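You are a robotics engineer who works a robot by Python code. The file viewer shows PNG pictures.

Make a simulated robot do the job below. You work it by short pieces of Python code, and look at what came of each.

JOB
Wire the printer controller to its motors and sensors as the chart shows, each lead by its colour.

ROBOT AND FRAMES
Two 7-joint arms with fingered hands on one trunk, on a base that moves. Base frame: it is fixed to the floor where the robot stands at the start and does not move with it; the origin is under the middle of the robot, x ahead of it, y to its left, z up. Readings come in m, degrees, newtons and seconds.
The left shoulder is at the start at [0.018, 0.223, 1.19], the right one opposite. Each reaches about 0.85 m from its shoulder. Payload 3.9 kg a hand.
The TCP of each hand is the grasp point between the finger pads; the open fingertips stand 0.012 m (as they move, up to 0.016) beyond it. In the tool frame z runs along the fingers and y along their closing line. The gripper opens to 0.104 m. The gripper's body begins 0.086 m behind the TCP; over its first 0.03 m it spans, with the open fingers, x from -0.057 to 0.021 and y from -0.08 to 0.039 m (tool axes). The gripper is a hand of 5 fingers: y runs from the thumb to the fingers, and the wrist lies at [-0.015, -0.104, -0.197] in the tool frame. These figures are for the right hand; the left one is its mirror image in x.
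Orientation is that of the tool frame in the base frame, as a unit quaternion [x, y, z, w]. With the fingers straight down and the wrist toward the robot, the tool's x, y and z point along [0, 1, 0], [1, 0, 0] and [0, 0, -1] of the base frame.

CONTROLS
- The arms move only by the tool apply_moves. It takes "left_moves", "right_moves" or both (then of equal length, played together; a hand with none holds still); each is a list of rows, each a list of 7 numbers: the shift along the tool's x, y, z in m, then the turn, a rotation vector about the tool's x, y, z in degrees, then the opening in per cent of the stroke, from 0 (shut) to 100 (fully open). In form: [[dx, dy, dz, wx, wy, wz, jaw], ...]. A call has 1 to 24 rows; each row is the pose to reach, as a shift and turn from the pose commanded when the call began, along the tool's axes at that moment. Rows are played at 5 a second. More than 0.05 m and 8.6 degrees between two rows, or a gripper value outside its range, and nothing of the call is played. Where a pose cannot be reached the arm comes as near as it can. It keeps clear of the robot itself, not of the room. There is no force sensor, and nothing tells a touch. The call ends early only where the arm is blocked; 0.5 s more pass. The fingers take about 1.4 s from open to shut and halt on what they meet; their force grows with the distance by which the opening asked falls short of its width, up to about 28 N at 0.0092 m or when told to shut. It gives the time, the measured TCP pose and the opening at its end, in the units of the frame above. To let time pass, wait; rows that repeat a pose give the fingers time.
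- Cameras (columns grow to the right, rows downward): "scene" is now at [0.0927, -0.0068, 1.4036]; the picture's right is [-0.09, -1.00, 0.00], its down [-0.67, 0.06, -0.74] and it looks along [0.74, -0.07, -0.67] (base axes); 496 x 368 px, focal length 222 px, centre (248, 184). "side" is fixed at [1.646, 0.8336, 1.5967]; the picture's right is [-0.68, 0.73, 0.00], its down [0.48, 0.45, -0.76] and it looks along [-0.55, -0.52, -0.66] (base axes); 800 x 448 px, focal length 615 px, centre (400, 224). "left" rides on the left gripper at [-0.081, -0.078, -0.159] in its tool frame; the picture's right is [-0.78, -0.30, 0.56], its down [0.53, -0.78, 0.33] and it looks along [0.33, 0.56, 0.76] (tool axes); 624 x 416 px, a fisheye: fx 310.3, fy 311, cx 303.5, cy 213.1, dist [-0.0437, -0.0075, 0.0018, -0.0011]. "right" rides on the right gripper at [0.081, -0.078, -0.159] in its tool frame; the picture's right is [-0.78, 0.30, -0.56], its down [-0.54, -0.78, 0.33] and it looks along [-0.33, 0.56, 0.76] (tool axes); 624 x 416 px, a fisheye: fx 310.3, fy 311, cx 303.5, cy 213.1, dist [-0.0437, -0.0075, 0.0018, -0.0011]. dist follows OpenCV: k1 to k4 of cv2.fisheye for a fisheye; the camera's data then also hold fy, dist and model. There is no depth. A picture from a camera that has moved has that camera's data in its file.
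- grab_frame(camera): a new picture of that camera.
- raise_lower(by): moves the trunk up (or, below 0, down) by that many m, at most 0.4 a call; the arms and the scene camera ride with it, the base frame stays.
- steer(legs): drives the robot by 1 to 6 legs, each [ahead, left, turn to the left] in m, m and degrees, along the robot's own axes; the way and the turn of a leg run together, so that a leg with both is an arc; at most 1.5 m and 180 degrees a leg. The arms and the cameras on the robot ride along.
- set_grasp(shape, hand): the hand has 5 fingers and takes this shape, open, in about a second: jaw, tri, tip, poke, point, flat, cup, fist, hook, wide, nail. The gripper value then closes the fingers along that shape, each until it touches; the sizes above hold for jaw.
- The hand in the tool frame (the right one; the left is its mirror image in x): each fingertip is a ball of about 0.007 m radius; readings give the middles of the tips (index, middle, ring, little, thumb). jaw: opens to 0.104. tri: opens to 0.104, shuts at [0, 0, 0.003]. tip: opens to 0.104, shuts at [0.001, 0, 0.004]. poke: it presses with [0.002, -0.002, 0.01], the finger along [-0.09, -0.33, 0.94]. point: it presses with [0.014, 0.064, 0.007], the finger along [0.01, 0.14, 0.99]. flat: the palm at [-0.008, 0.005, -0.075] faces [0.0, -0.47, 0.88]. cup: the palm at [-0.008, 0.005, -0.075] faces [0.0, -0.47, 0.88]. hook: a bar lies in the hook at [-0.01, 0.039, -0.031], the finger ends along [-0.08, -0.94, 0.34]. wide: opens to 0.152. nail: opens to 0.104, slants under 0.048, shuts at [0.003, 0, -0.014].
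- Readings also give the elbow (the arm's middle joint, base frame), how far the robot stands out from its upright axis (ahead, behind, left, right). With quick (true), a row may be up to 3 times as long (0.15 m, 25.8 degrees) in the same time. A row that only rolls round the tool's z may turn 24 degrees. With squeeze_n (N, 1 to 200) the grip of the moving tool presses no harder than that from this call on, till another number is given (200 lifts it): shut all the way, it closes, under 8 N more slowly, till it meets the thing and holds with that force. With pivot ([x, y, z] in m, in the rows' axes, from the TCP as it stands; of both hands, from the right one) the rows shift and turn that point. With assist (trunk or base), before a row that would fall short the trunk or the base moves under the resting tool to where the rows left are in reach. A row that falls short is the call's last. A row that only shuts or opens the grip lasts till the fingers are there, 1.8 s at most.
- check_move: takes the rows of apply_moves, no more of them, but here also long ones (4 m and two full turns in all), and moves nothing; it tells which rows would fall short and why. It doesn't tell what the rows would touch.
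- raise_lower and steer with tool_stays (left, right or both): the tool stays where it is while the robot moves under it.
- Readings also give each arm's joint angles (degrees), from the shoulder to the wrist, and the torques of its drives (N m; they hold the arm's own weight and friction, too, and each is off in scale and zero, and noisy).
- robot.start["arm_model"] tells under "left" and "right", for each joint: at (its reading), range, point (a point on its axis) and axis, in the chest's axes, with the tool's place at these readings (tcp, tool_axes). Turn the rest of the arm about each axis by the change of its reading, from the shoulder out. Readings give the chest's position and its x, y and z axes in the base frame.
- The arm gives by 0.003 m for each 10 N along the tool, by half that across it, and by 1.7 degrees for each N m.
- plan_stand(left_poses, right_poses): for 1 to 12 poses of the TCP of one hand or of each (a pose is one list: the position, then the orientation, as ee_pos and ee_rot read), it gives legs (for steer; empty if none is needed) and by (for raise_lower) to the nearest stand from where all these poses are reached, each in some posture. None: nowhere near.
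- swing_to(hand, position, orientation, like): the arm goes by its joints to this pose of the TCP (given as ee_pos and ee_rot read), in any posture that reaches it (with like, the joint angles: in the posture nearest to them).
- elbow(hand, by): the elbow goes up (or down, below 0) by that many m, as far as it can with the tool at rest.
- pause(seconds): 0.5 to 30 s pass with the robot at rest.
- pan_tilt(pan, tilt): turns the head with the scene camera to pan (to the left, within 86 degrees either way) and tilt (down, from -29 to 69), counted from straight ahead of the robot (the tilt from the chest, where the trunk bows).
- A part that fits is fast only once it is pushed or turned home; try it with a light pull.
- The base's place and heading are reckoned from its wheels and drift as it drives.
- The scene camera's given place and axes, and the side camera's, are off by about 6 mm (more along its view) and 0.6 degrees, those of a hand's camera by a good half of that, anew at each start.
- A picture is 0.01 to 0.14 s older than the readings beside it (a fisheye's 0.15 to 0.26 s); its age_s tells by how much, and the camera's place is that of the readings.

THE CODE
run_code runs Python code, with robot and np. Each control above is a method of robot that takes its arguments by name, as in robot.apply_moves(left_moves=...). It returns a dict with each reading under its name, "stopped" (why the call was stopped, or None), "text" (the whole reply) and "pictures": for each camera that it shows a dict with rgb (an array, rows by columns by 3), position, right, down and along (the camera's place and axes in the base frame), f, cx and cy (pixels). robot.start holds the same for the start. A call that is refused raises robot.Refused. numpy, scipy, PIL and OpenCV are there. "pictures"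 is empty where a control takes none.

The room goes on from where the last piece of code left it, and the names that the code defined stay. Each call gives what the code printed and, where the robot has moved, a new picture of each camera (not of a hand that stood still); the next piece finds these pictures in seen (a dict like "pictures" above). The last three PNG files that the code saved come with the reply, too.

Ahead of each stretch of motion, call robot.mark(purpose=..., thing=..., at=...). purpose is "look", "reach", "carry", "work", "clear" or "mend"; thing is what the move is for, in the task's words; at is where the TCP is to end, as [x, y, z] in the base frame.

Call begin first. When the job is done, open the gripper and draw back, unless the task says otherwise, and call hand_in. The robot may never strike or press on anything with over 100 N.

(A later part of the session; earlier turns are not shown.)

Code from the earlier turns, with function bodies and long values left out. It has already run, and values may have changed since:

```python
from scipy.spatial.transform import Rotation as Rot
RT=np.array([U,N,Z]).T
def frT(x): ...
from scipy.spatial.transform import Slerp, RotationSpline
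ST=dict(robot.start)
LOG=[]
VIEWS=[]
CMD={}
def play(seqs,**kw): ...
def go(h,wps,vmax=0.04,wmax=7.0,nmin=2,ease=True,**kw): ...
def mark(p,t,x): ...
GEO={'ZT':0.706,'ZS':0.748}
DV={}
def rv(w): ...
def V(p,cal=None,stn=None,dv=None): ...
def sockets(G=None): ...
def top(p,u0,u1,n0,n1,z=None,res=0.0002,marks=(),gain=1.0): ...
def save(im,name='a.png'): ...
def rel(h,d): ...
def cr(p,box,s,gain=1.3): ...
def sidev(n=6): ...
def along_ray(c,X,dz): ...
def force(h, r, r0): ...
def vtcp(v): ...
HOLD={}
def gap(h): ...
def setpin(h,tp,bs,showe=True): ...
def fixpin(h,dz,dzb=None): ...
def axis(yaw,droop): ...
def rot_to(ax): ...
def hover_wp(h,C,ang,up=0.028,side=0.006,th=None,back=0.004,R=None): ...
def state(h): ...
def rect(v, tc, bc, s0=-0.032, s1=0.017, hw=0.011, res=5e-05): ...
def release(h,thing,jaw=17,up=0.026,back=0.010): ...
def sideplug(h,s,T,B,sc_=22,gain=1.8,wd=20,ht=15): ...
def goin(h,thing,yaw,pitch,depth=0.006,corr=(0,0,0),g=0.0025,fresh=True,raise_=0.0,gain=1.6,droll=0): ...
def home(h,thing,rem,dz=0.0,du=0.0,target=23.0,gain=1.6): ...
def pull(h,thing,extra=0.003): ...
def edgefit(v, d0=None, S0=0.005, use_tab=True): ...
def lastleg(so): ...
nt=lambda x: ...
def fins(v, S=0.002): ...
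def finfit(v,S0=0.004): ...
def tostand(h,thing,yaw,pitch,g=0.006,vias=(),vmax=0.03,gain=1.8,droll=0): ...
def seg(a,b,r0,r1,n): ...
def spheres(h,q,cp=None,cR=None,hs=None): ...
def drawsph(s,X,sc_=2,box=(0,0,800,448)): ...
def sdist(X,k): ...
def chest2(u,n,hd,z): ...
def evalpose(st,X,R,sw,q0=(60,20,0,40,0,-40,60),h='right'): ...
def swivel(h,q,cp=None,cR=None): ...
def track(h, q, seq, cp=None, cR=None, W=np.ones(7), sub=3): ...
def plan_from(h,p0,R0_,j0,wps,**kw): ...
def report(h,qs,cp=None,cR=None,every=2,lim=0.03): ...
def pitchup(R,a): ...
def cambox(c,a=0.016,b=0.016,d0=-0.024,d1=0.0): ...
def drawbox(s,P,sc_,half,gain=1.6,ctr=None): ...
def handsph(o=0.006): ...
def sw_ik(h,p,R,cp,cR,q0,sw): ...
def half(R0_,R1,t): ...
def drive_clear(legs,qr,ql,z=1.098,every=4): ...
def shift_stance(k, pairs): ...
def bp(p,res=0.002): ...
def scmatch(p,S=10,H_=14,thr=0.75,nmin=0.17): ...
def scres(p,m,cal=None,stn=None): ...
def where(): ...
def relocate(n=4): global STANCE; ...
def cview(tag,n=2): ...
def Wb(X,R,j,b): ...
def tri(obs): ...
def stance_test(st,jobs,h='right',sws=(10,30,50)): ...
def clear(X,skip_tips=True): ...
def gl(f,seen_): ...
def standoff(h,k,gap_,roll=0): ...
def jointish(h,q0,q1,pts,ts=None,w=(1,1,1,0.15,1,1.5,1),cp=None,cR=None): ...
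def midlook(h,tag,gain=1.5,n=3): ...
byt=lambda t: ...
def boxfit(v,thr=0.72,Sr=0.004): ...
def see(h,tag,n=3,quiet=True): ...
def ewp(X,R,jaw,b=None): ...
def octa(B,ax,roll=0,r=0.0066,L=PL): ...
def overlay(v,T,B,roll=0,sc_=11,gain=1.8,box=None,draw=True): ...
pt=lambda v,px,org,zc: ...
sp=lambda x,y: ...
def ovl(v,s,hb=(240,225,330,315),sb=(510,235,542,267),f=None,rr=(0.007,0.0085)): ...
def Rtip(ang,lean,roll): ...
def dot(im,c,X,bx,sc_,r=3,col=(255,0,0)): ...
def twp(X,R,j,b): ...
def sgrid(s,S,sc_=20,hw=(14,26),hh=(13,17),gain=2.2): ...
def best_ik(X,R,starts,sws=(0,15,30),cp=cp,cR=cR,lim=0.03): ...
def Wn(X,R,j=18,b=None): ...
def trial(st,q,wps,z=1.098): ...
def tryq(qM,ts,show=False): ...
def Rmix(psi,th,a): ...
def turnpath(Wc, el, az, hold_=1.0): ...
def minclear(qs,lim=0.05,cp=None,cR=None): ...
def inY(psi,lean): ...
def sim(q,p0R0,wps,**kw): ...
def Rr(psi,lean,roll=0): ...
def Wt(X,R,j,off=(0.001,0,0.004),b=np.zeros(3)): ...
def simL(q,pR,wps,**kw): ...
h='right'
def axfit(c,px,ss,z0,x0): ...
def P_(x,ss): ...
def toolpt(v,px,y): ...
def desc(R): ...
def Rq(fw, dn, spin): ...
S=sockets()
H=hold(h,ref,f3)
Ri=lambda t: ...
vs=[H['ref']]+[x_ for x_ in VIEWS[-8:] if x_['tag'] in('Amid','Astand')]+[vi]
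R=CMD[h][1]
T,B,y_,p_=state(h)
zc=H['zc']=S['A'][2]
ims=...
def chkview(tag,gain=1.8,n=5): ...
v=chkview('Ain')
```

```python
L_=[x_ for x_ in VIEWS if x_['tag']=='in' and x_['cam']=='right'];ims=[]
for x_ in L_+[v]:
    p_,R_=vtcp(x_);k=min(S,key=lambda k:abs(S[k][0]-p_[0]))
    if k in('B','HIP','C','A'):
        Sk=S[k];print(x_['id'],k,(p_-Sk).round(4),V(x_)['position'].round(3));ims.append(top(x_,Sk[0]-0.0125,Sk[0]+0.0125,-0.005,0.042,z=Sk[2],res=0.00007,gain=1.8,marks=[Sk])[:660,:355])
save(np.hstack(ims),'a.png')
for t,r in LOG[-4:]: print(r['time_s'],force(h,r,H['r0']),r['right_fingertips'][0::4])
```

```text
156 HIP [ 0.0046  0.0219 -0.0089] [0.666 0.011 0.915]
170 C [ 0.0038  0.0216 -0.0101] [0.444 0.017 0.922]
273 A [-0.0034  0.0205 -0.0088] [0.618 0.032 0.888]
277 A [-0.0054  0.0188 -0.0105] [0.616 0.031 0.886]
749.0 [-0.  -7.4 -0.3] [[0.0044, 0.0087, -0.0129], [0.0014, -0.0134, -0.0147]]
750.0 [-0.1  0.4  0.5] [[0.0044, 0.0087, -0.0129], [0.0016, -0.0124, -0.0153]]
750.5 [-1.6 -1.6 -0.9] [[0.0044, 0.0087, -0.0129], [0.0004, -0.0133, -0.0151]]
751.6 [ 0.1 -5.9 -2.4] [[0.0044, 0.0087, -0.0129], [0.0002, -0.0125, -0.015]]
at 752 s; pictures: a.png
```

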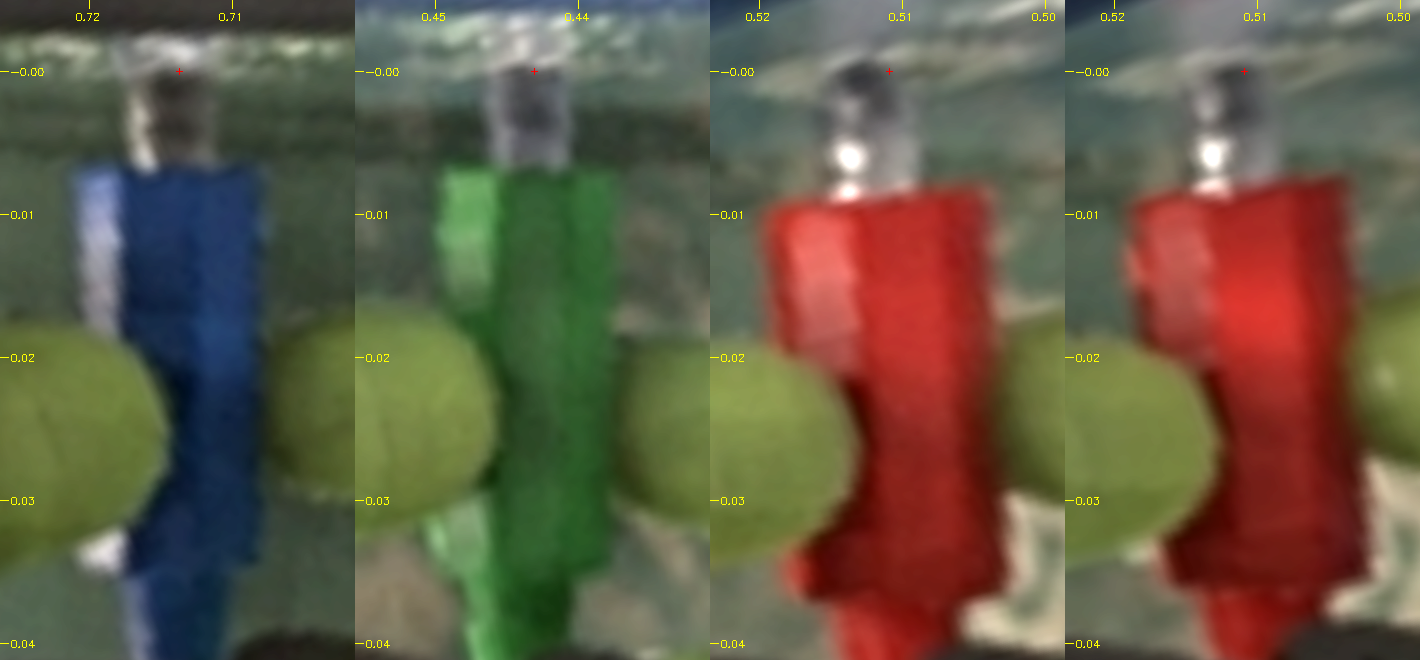

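```python
play({h:[(rel(h,[0.0003,0.001,0.001]),R,0),(rel(h,[0.0006,0.0005,0.002]),R,0),(rel(h,[0.0006,-0.0008,0.002]),R,0)]});H['F']=force(h,ST,H['r0']);print(H['F'],ST['right_fingertips'][0::4])
v=chkview('Ain2')
```

```text
right T [0.5039 0.016  0.73  ] err mm [-4.8 -0.2  0.1] deg 0.34 w 0.0056 t 753.0
[ 2.2 -4.2  0.1] [[0.0044, 0.0087, -0.0129], [-0.0007, -0.0129, -0.0147]]
 seen TCP [0.505  0.0166 0.7305] -cmd mm [-3.7  0.4  0.7] rot [ 0.2  0.  -0.2] rings 0 table 14
 model tip [-2.2 -5.5  0.8] -0.1 -0.7 0.0223
at 753 s; pictures: scene, side, a.png
```

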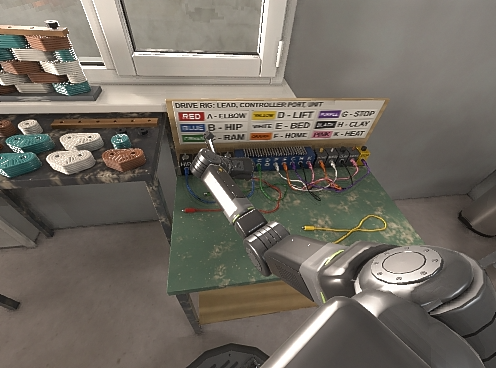

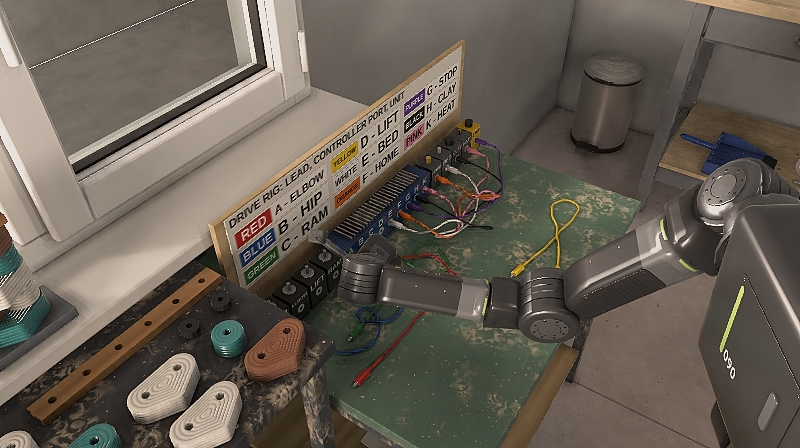

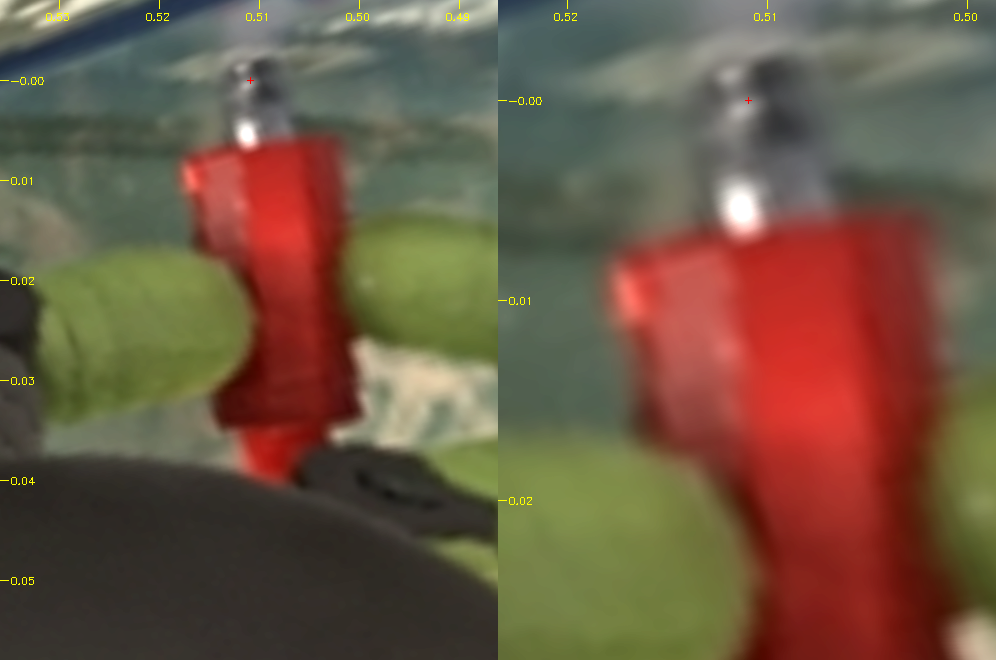

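```python
vin2=v
mark('mend','red lead',rel(h,[0,0.007,0]))
play({h:[(rel(h,[0,0.004,0]),R,0),(rel(h,[0,0.0075,0]),R,0)]});print(force(h,ST,H['r0']),ST['right_fingertips'][0::4])
v=chkview('Aback2');print(DV[v['id']]*1000)
vs=[x_ for x_ in VIEWS[-4:]];print([x_['tag'] for x_ in vs])
ims=[np.clip(rect(x_,H['tip0'],H['base0'],s0=-0.042,s1=0.016,hw=0.012,res=0.00006)*1.9,0,255).astype(np.uint8) for x_ in vs]
for im in ims: im[:,200,1]=255
save(np.hstack(ims),'b.png')
```

```text
right T [0.5072 0.0232 0.731 ] err mm [-1.5 -0.5  1.1] deg 0.33 w 0.0051 t 754.1
[-0.8 -0.2  0.1] [[0.0044, 0.0087, -0.0129], [-0.0007, -0.0129, -0.0147]]
 seen TCP [0.5076 0.0228 0.7297] -cmd mm [-1.1 -1.  -0.2] rot [0.2 0.1 0.3] rings 1 table 14
 model tip [ 0.6  0.6 -0.1] 0.4 -0.7 0.0223
[-0.1456 -0.0493 -0.195  -0.967   1.1696  0.3789]
['Anear', 'Ain', 'Ain2', 'Aback2']
at 754 s; pictures: scene, right, side, a.png, b.png
```

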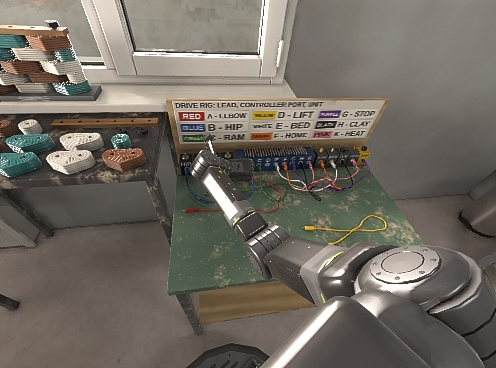

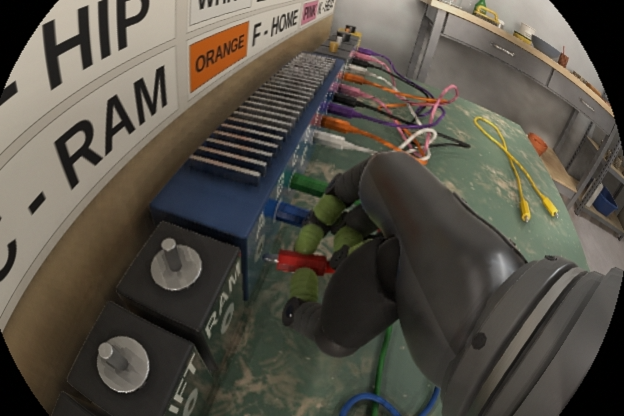

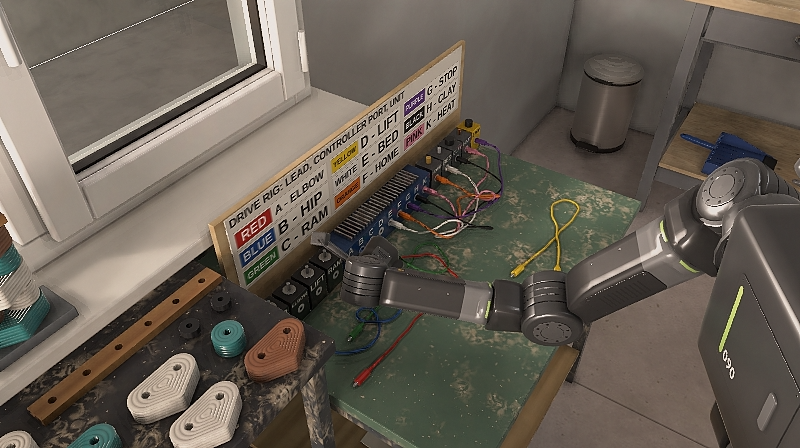

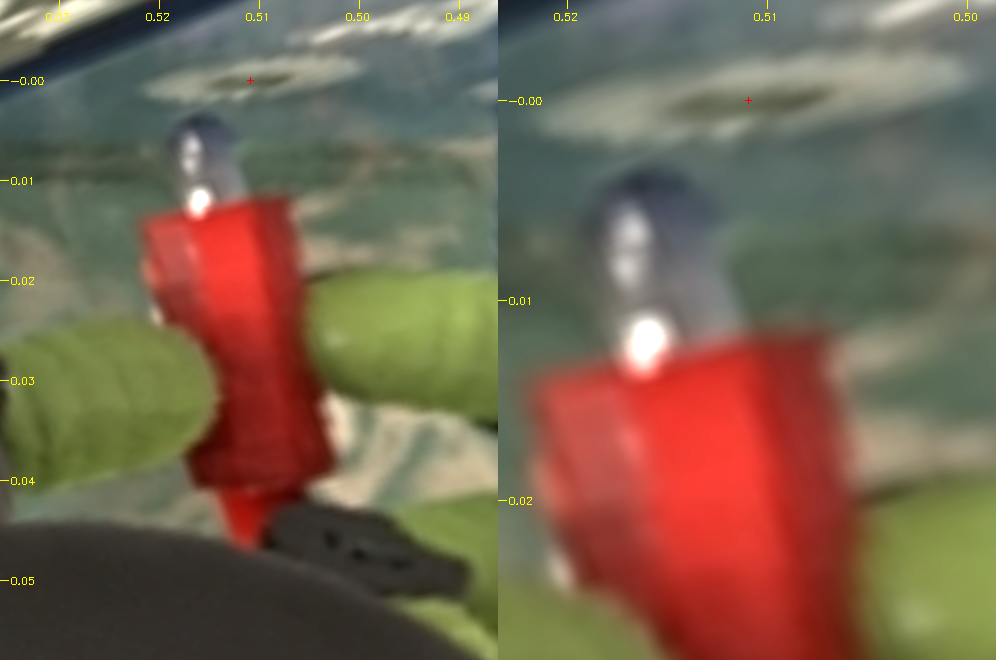

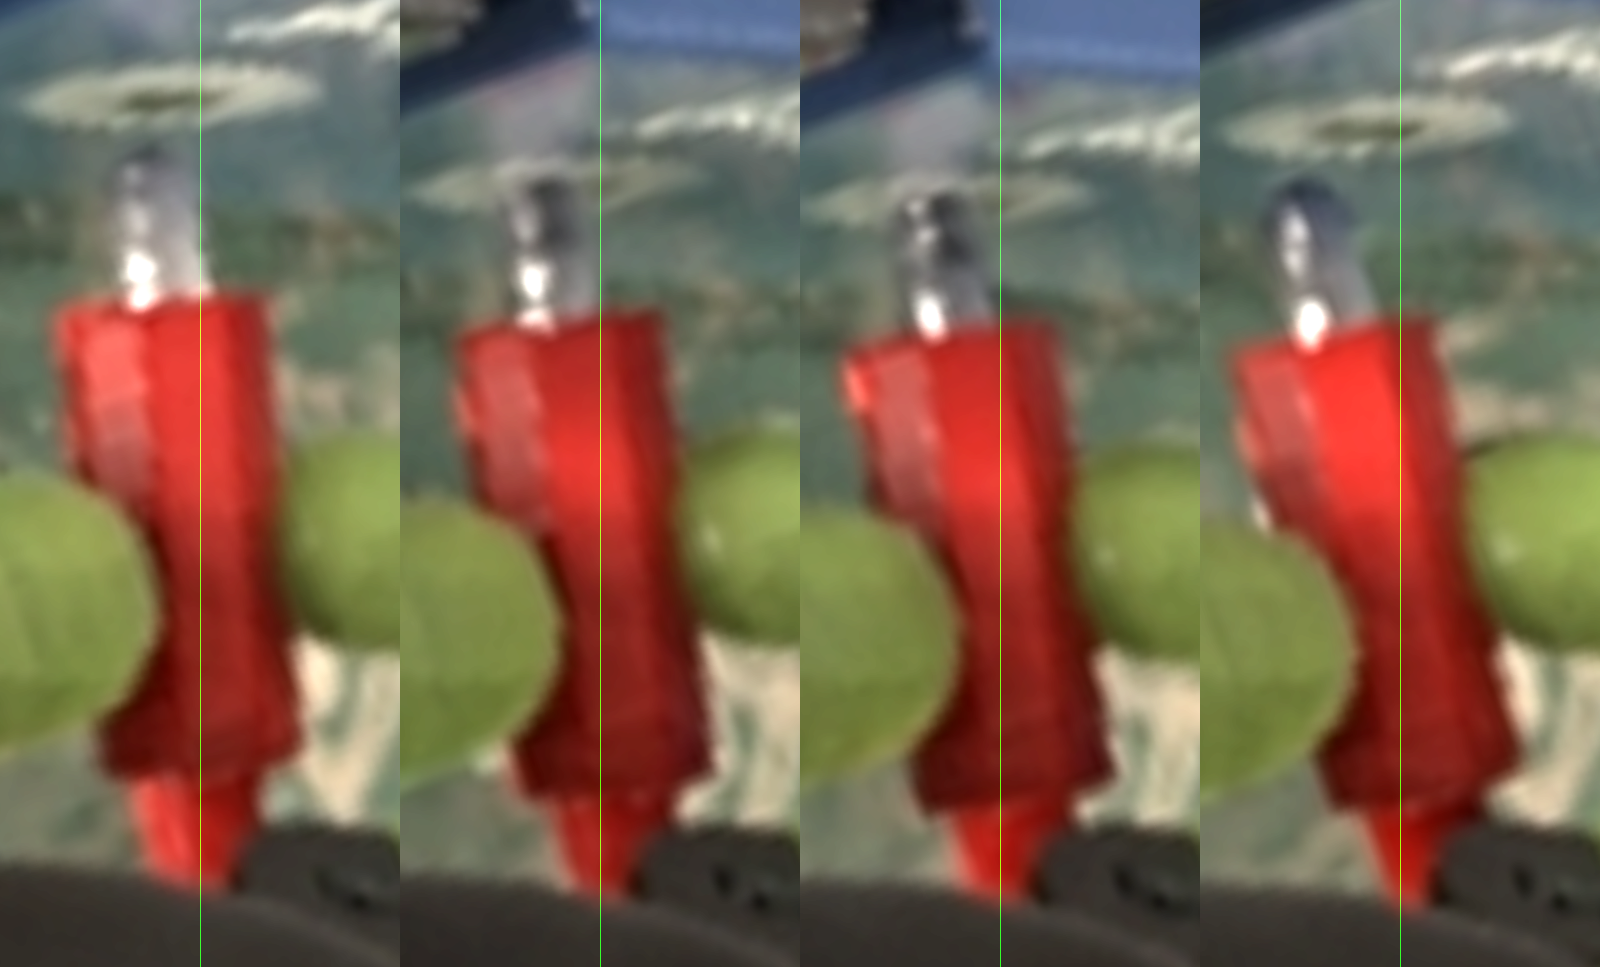

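```python
setpin(h,(201,113),(217,207),showe=False);fixpin(h,-0.7,-0.5);T,B,y_,p_=state(h);print(y_,p_)
def lineup(h,yaw,pitch,g=0.003,corr=(0,0,0),droll=0,**kw):
    H=HOLD[h];v0=H['v'];c=V(v0);S=sockets()[H['k']];T=c['position']+c['R']@H['tipc']+np.array(corr)
    Q=rv([0,np.radians(droll),0])@rot_to(axis(yaw,pitch)).T;p,_=vtcp(v0);b=v0['bias'];w=Rot.from_matrix(Q).as_rotvec();R0_=CMD[h][1];n=max(2,int(np.ceil(np.degrees(np.linalg.norm(w))/5)));seq=[]
    for i in range(1,n+1):
        t=i/n;Qi=rv(w*t);Ti=T+(S+[0,g,0]-T)*t;seq.append((frT(Ti+Qi@(p-T)-b),RT@Qi@RT.T@R0_,0))
    mark('mend',kw.pop('thing','lead'),seq[-1][0]);return play({h:seq},**kw)
lineup(h,10.0,-1.0,g=0.004,thing='red lead',squeeze_n=8);print(ST['right_fingertips'][0::4])
v=chkview('Aline')
```

```text
tip-socket [ 4.4  3.2 -0.7]
8.813306148341805 -1.1950551854186182
 right T [0.506  0.0256 0.7312] err mm [-1.8  0.2  1. ] deg 0.18 w 0.0055 t 755.1
[[0.0044, 0.0087, -0.0129], [0.0008, -0.0131, -0.0156]]
 seen TCP [0.5056 0.0222 0.7307] -cmd mm [-2.2 -3.3  0.5] rot [ 0.  -0.3  0. ] rings 0 table 24
 model tip [-1.2  1.7  0.7] -1.4 -0.0 0.0223
at 755 s; pictures: scene, right, side, a.png
```

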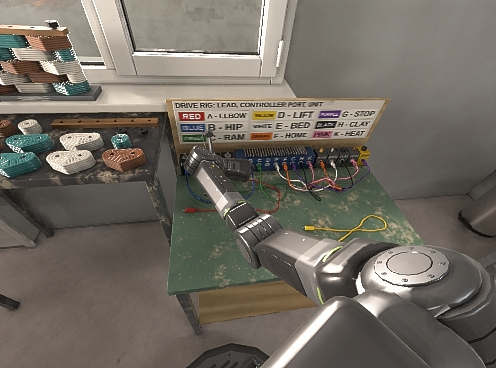

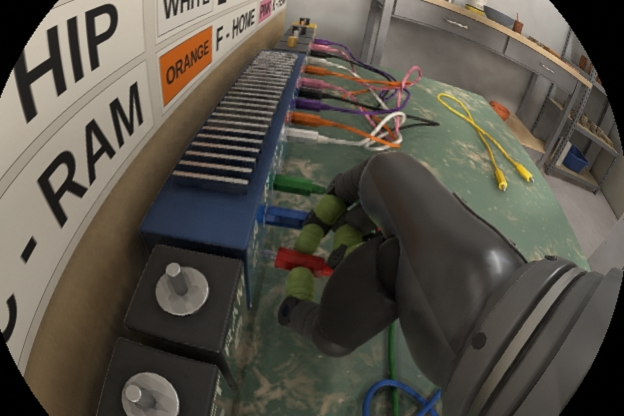

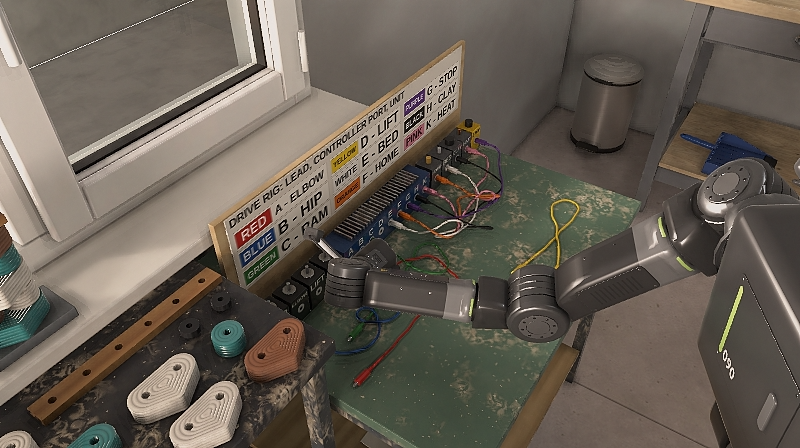

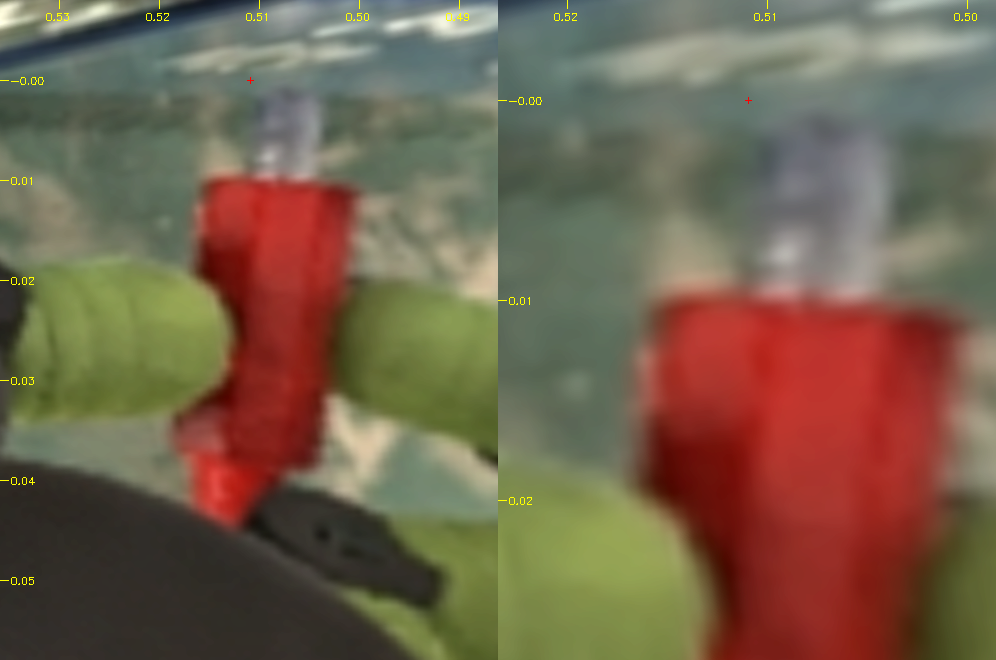

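```python
def ringfix(v,px,zc=None):
    # shift the view so that the target ring lies at this pixel of the top picture
    H=HOLD[h];u1,n0=H['org'];Sk=sockets()[H['k']];X=np.array([u1-px[0]*1e-4,n0+px[1]*1e-4,H['zc']]);c=V(v);d=Sk-along_ray(c,X,Sk[2]-X[2])
    DV[v['id']]=DV[v['id']]+np.r_[d@c['R'],0,0,0];v['bias']=vtcp(v)[0]-v['cmd'];print(' shift',(d*1000).round(1),'bias',(v['bias']*1000).round(1));return d
setpin(h,(291,88),(282,181),showe=False);fixpin(h,0.3,0.3);ringfix(v,(268,57));T,B,y_,p_=state(h);print((T-S['A'])*1000,y_,p_)
lineup(h,-5.0,0.0,g=0.0035,corr=(0.0003,0,0),thing='red lead');print(ST['right_fingertips'][0::4])
v=chkview('Aline2')
```

```text
tip-socket [-3.9  0.8  0.3]
 shift [1.8 2.3 0. ] bias [-0.3 -1.   0.4]
[-2.0764  3.1282  0.2766] -5.52754015165633 0.0
 right T [0.5055 0.0256 0.7305] err mm [-2.2 -0.   0.5] deg 0.19 w 0.0055 t 755.9
[[0.0044, 0.0087, -0.0129], [0.0008, -0.0131, -0.0156]]
 seen TCP [0.5059 0.0255 0.7304] -cmd mm [-1.8 -0.1  0.4] rot [ 0.1 -0.2 -1.9] rings 1 table 15
 model tip [-2.5  4.2 -0.1] -2.5 -0.1 0.0223
at 756 s; pictures: scene, right, side, a.png
```

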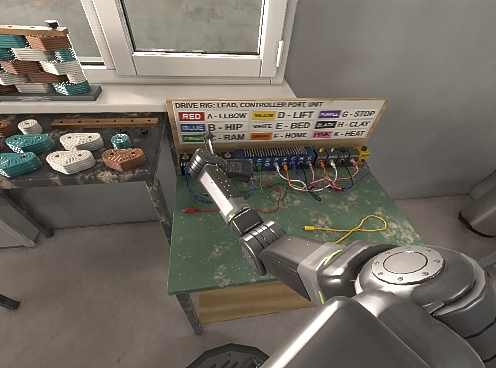

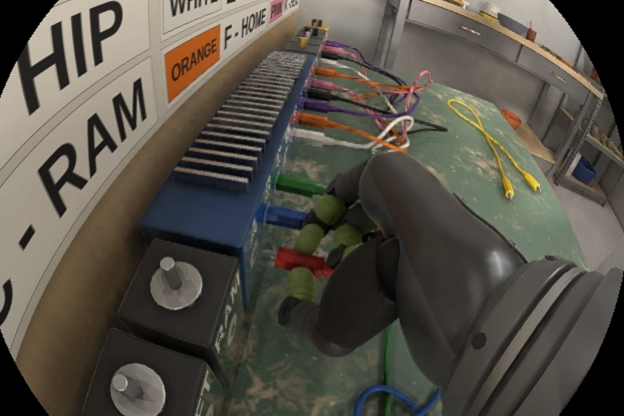

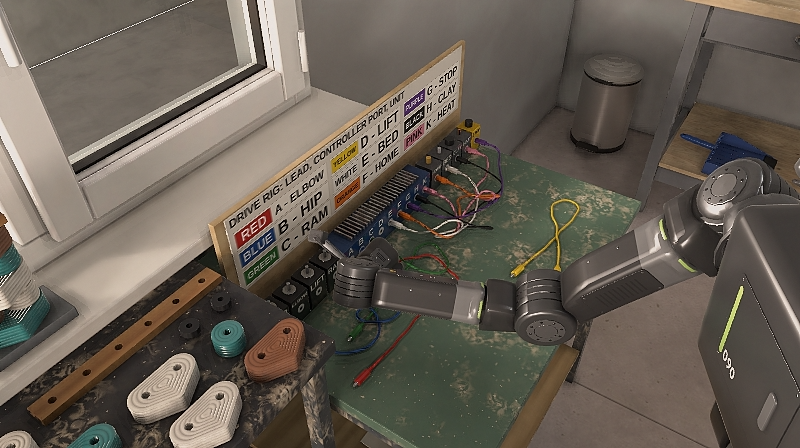

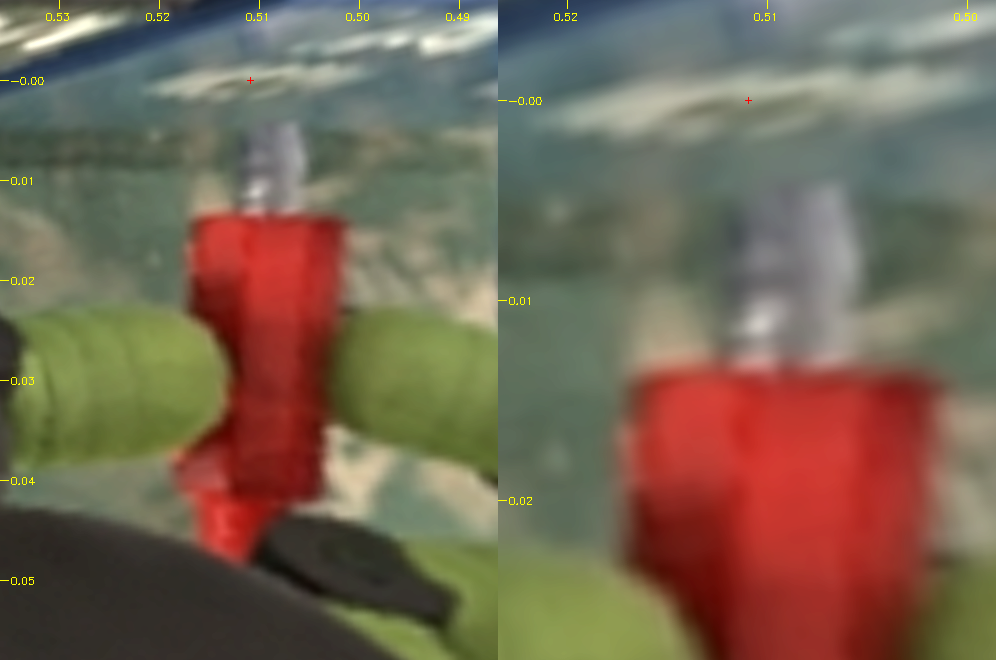

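```python
R=CMD[h][1];mark('work','red lead',rel(h,[0.0022,-0.0085,0]));H['r0']=dict(ST)
play({h:[(rel(h,[0.0024,-0.001,0]),R,0),(rel(h,[0.0022,-0.0035,0]),R,0),(rel(h,[0.0021,-0.006,0]),R,0),(rel(h,[0.0021,-0.0085,0]),R,0)]});H['F']=force(h,ST,H['r0']);print(H['F'],ST['right_fingertips'][0::4])
v=chkview('Ain3')
```

```text
right T [0.508  0.0175 0.731 ] err mm [-1.8  0.4  1. ] deg 0.33 w 0.0058 t 757.2
[ 0.5 -3.5  0.6] [[0.0044, 0.0087, -0.0129], [0.0011, -0.0132, -0.0148]]
 seen TCP [0.5089 0.018  0.7309] -cmd mm [-0.9  0.9  0.9] rot [ 0.2 -0.1 -0.3] rings 0 table 20
 model tip [ 1.1 -3.1  0.4] -0.9 -0.2 0.0222
at 757 s; pictures: scene, right, side, a.png
```

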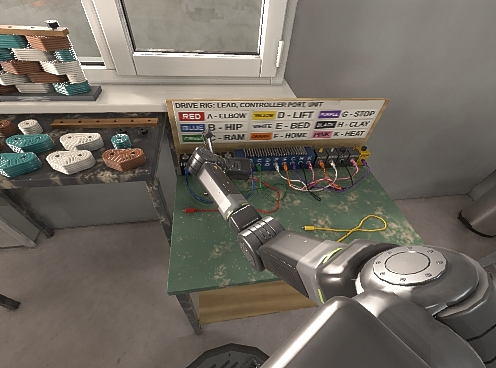

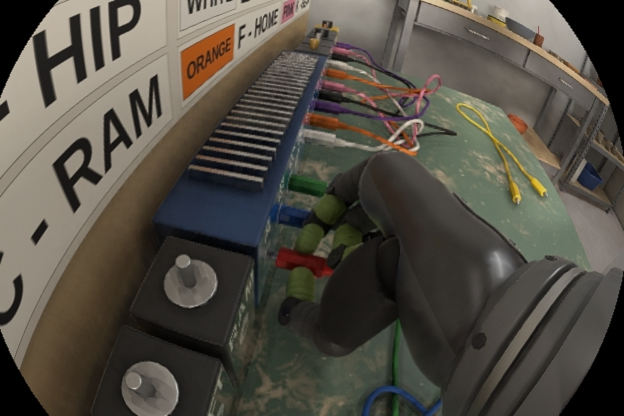

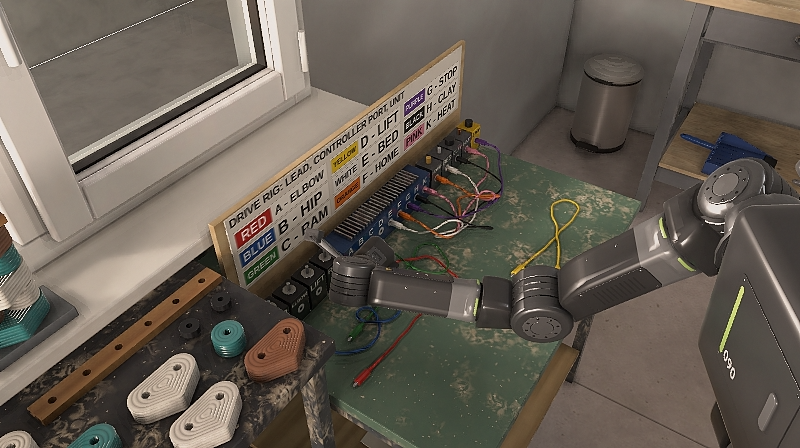

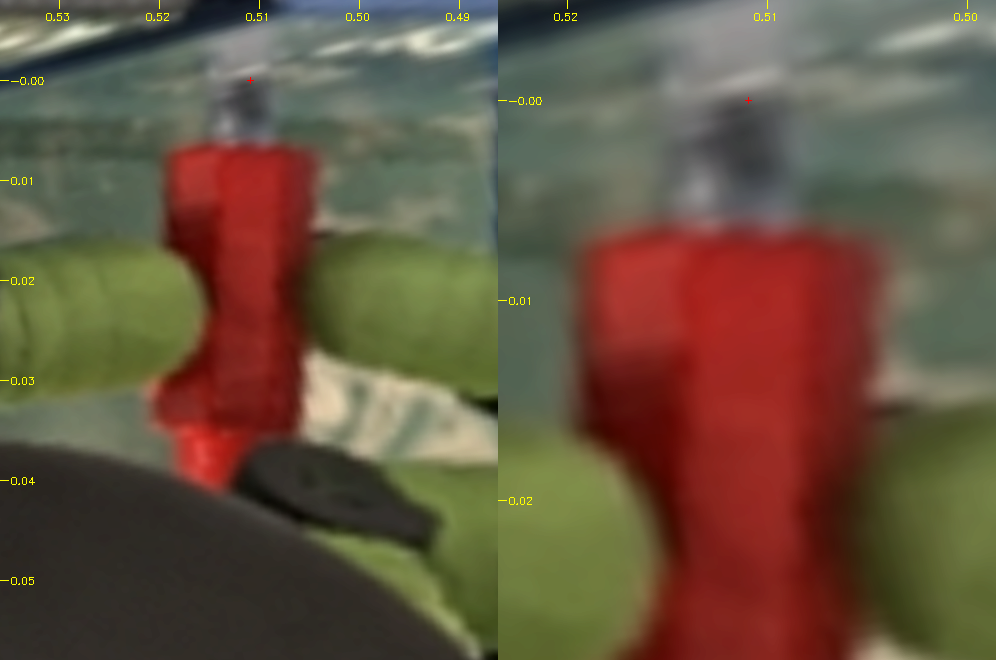

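```python
im=home(h,'red lead',0.0066,dz=0.0,du=-0.0003);print(ST['right_fingertips'][0::4]);save(im,'a.png');save(cr(H['v'],(200,150,420,350),4.5,1.7),'b.png')
```

```text
right T [0.5071 0.0088 0.7309] err mm [-2.4  5.2  0.9] deg 0.1 w 0.0057 t 758.5
 force [  1.3 -16.    0.3] gap 0.0202
 right T [0.5055 0.0068 0.73  ] err mm [-4.   8.3  0. ] deg 0.09 w 0.0058 t 759.2
 force [  2.3 -24.5  -0.6] gap 0.0228
 seen TCP [0.5073 0.0069 0.7298] -cmd mm [-2.2  8.4 -0.2] rot [ 0.2  0.1 -0.3] rings 0 table 21
[[0.0025, 0.0104, -0.0127], [-0.0023, -0.0117, -0.0155]]
at 759 s; pictures: scene, right, side, a.png, b.png
```

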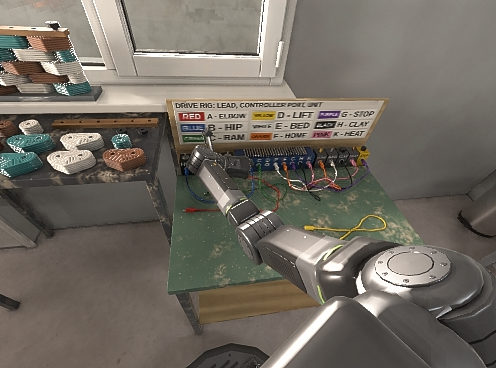

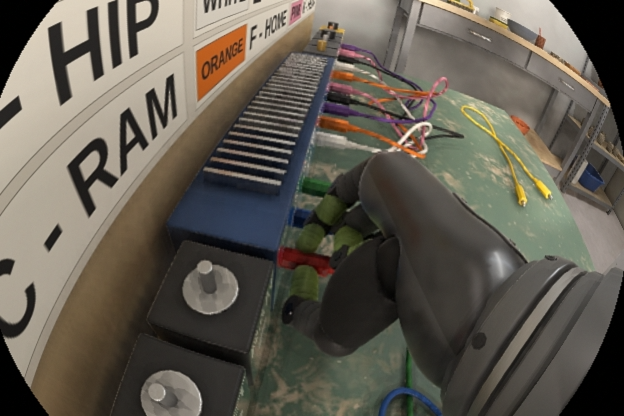

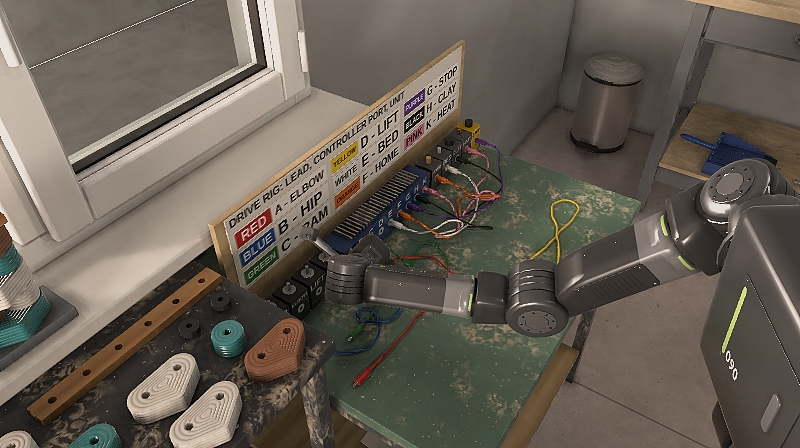

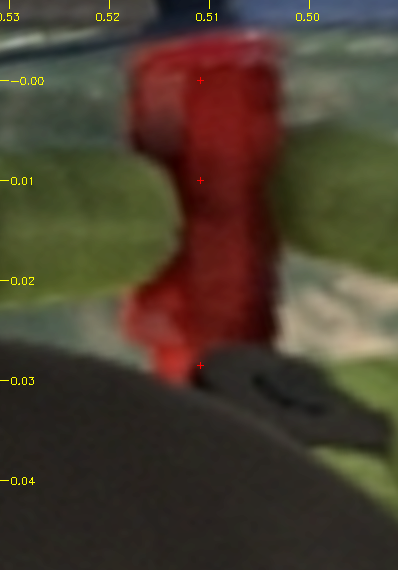

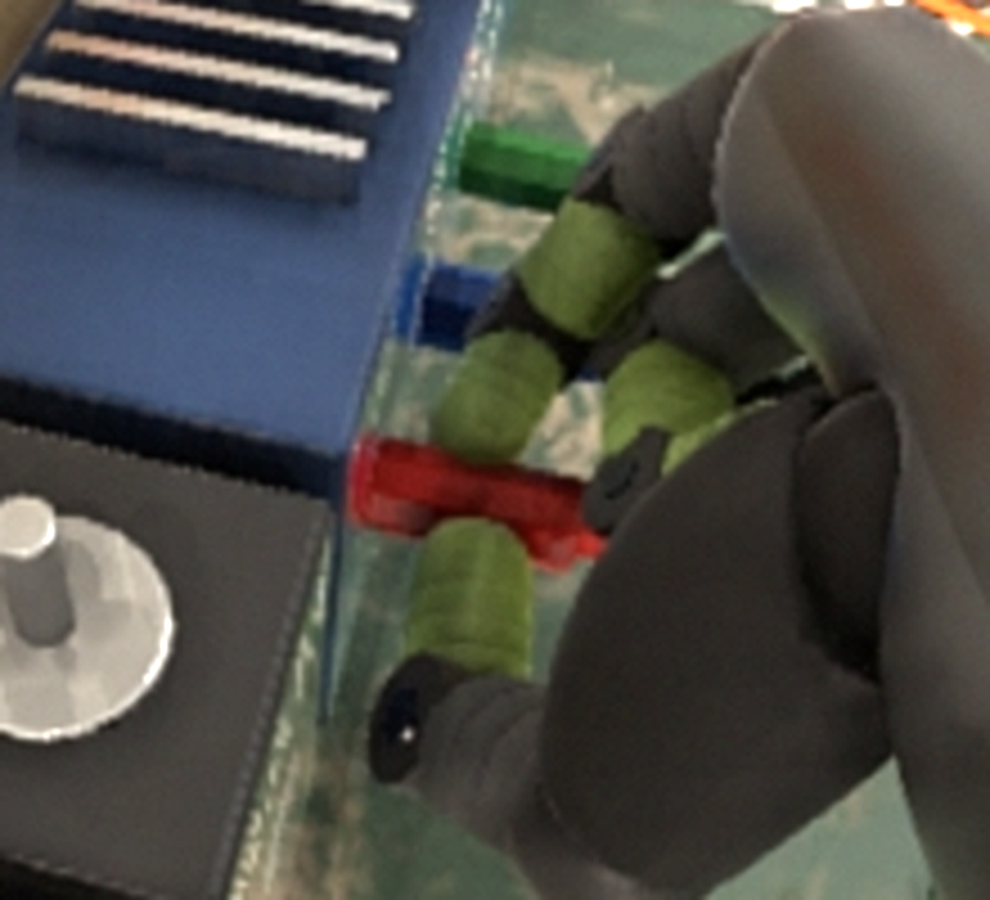

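```python
im=pull(h,'red lead',extra=0.003);save(im,'a.png');save(cr(H['v'],(200,150,420,350),4.5,1.7),'b.png')
```

```text
right T [0.5067 0.0088 0.7289] err mm [-2.8 -3.8 -1.2] deg 0.47 w 0.004 t 760.1
 pull force [2.8 6.  3.3] gap 0.0214
 seen TCP [0.5066 0.0089 0.7296] -cmd mm [-2.9 -3.8 -0.5] rot [-0.2 -0.   0.1] rings 0 table 24
at 760 s; pictures: scene, left, side, a.png, b.png
```

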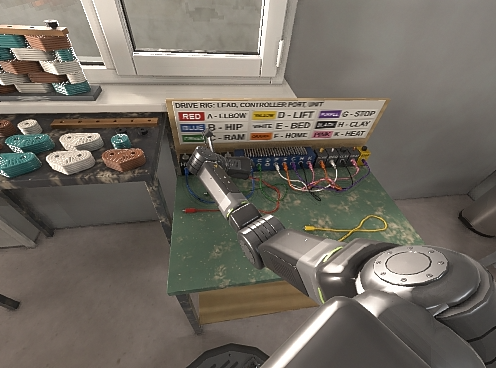

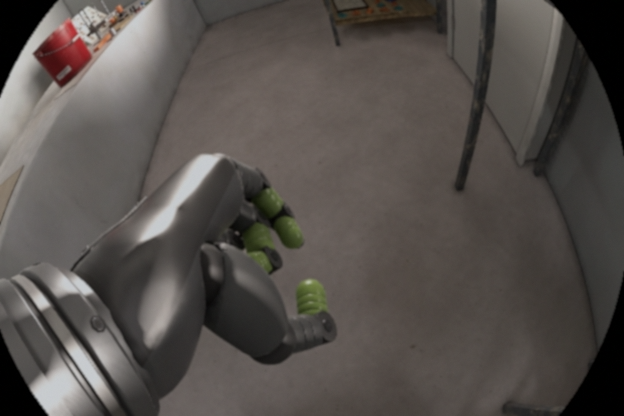

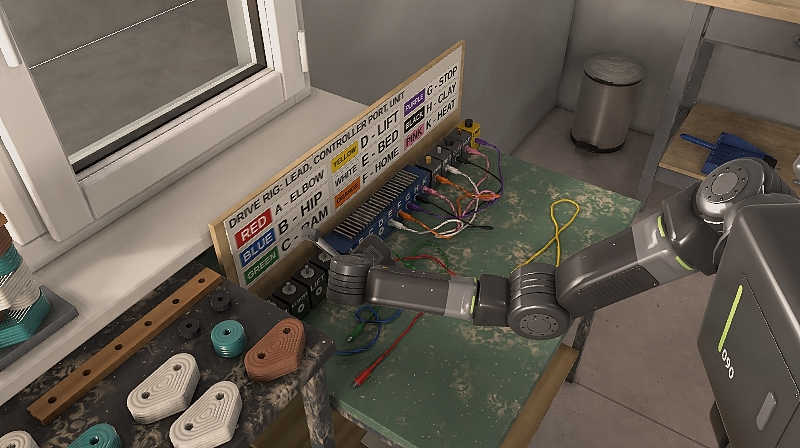

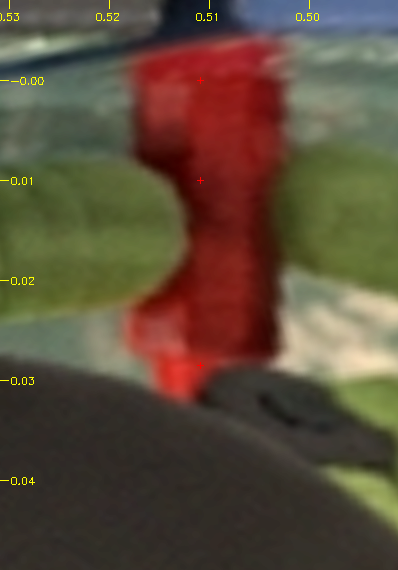

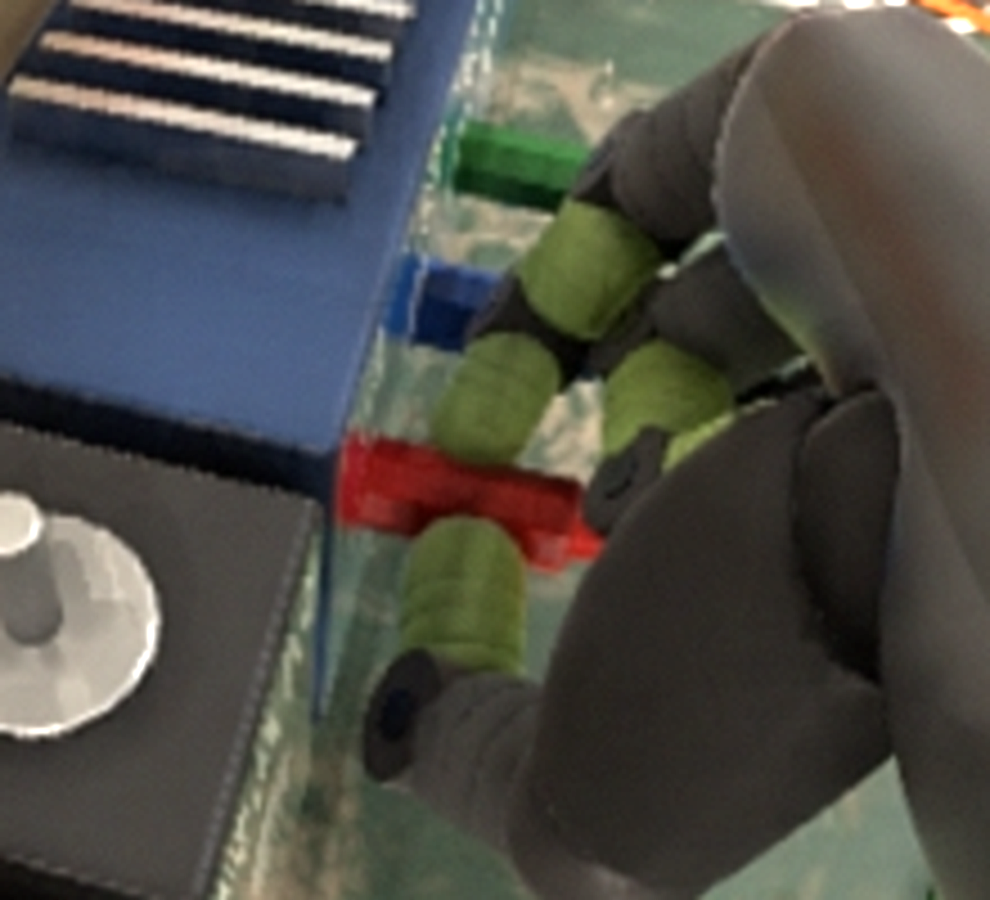

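```python
w0=release(h,'red lead',jaw=16,up=0.028,back=0.012)
q=np.array(ST['right_joint angles'])
hp=hover_wp(h,np.array([0.631,0.098,GEO['ZT']+0.006]),3,up=0.06,side=0.008)
sl=Slerp([0,1],Rot.from_matrix([CMD[h][1],hp[1]]))
wps=[w0,(frT([0.545,0.075,0.785]),sl(0.35).as_matrix(),20),hp]
s,qs=sim(q,CMD[h],wps)
mark('reach','green lead',hp[0]);go(h,wps)
a=see(h,'ghover',3,quiet=False);save(cr(a,(0,0,624,416),2,1.3),'a.png');s_=sidev(4);save(cr(s_,(280,220,480,400),5,1.3),'b.png');print(ST['right_joint angles'])
```

```text
right T [0.508  0.0105 0.7304] err mm [-1.5 -0.1  0.3] deg 0.38 w 0.0198 t 761.6
  rows 18 sw [6, 8, 12, 16, 22, 28] 30 {'boxes': (0.003, 'thumb', 0)} q4max 109.0 q6 -101.0 -66.0 end [ 22.  27.  -4.  99.  28. -66.  43.]
 right T [0.6264 0.1041 0.7521] err mm [-3.8 -0.1  0.5] deg 0.17 w 0.0222 t 765.7
  dv [-0.6 -0.3  2.1 -0.1  1.5  6.7] tab [13, 12, 11] {'ELBOW': (0.98, [-0.0, -0.1])}
 seen TCP [0.627  0.103  0.7517] -cmd mm [-3.3 -1.2  0.2] rot [-0.1 -0.  -0.3] rings 1 table 36
[22.2, 29.0, -5.0, 98.8, 29.1, -66.0, 44.4]
at 766 s; pictures: scene, right, side, a.png, b.png
```

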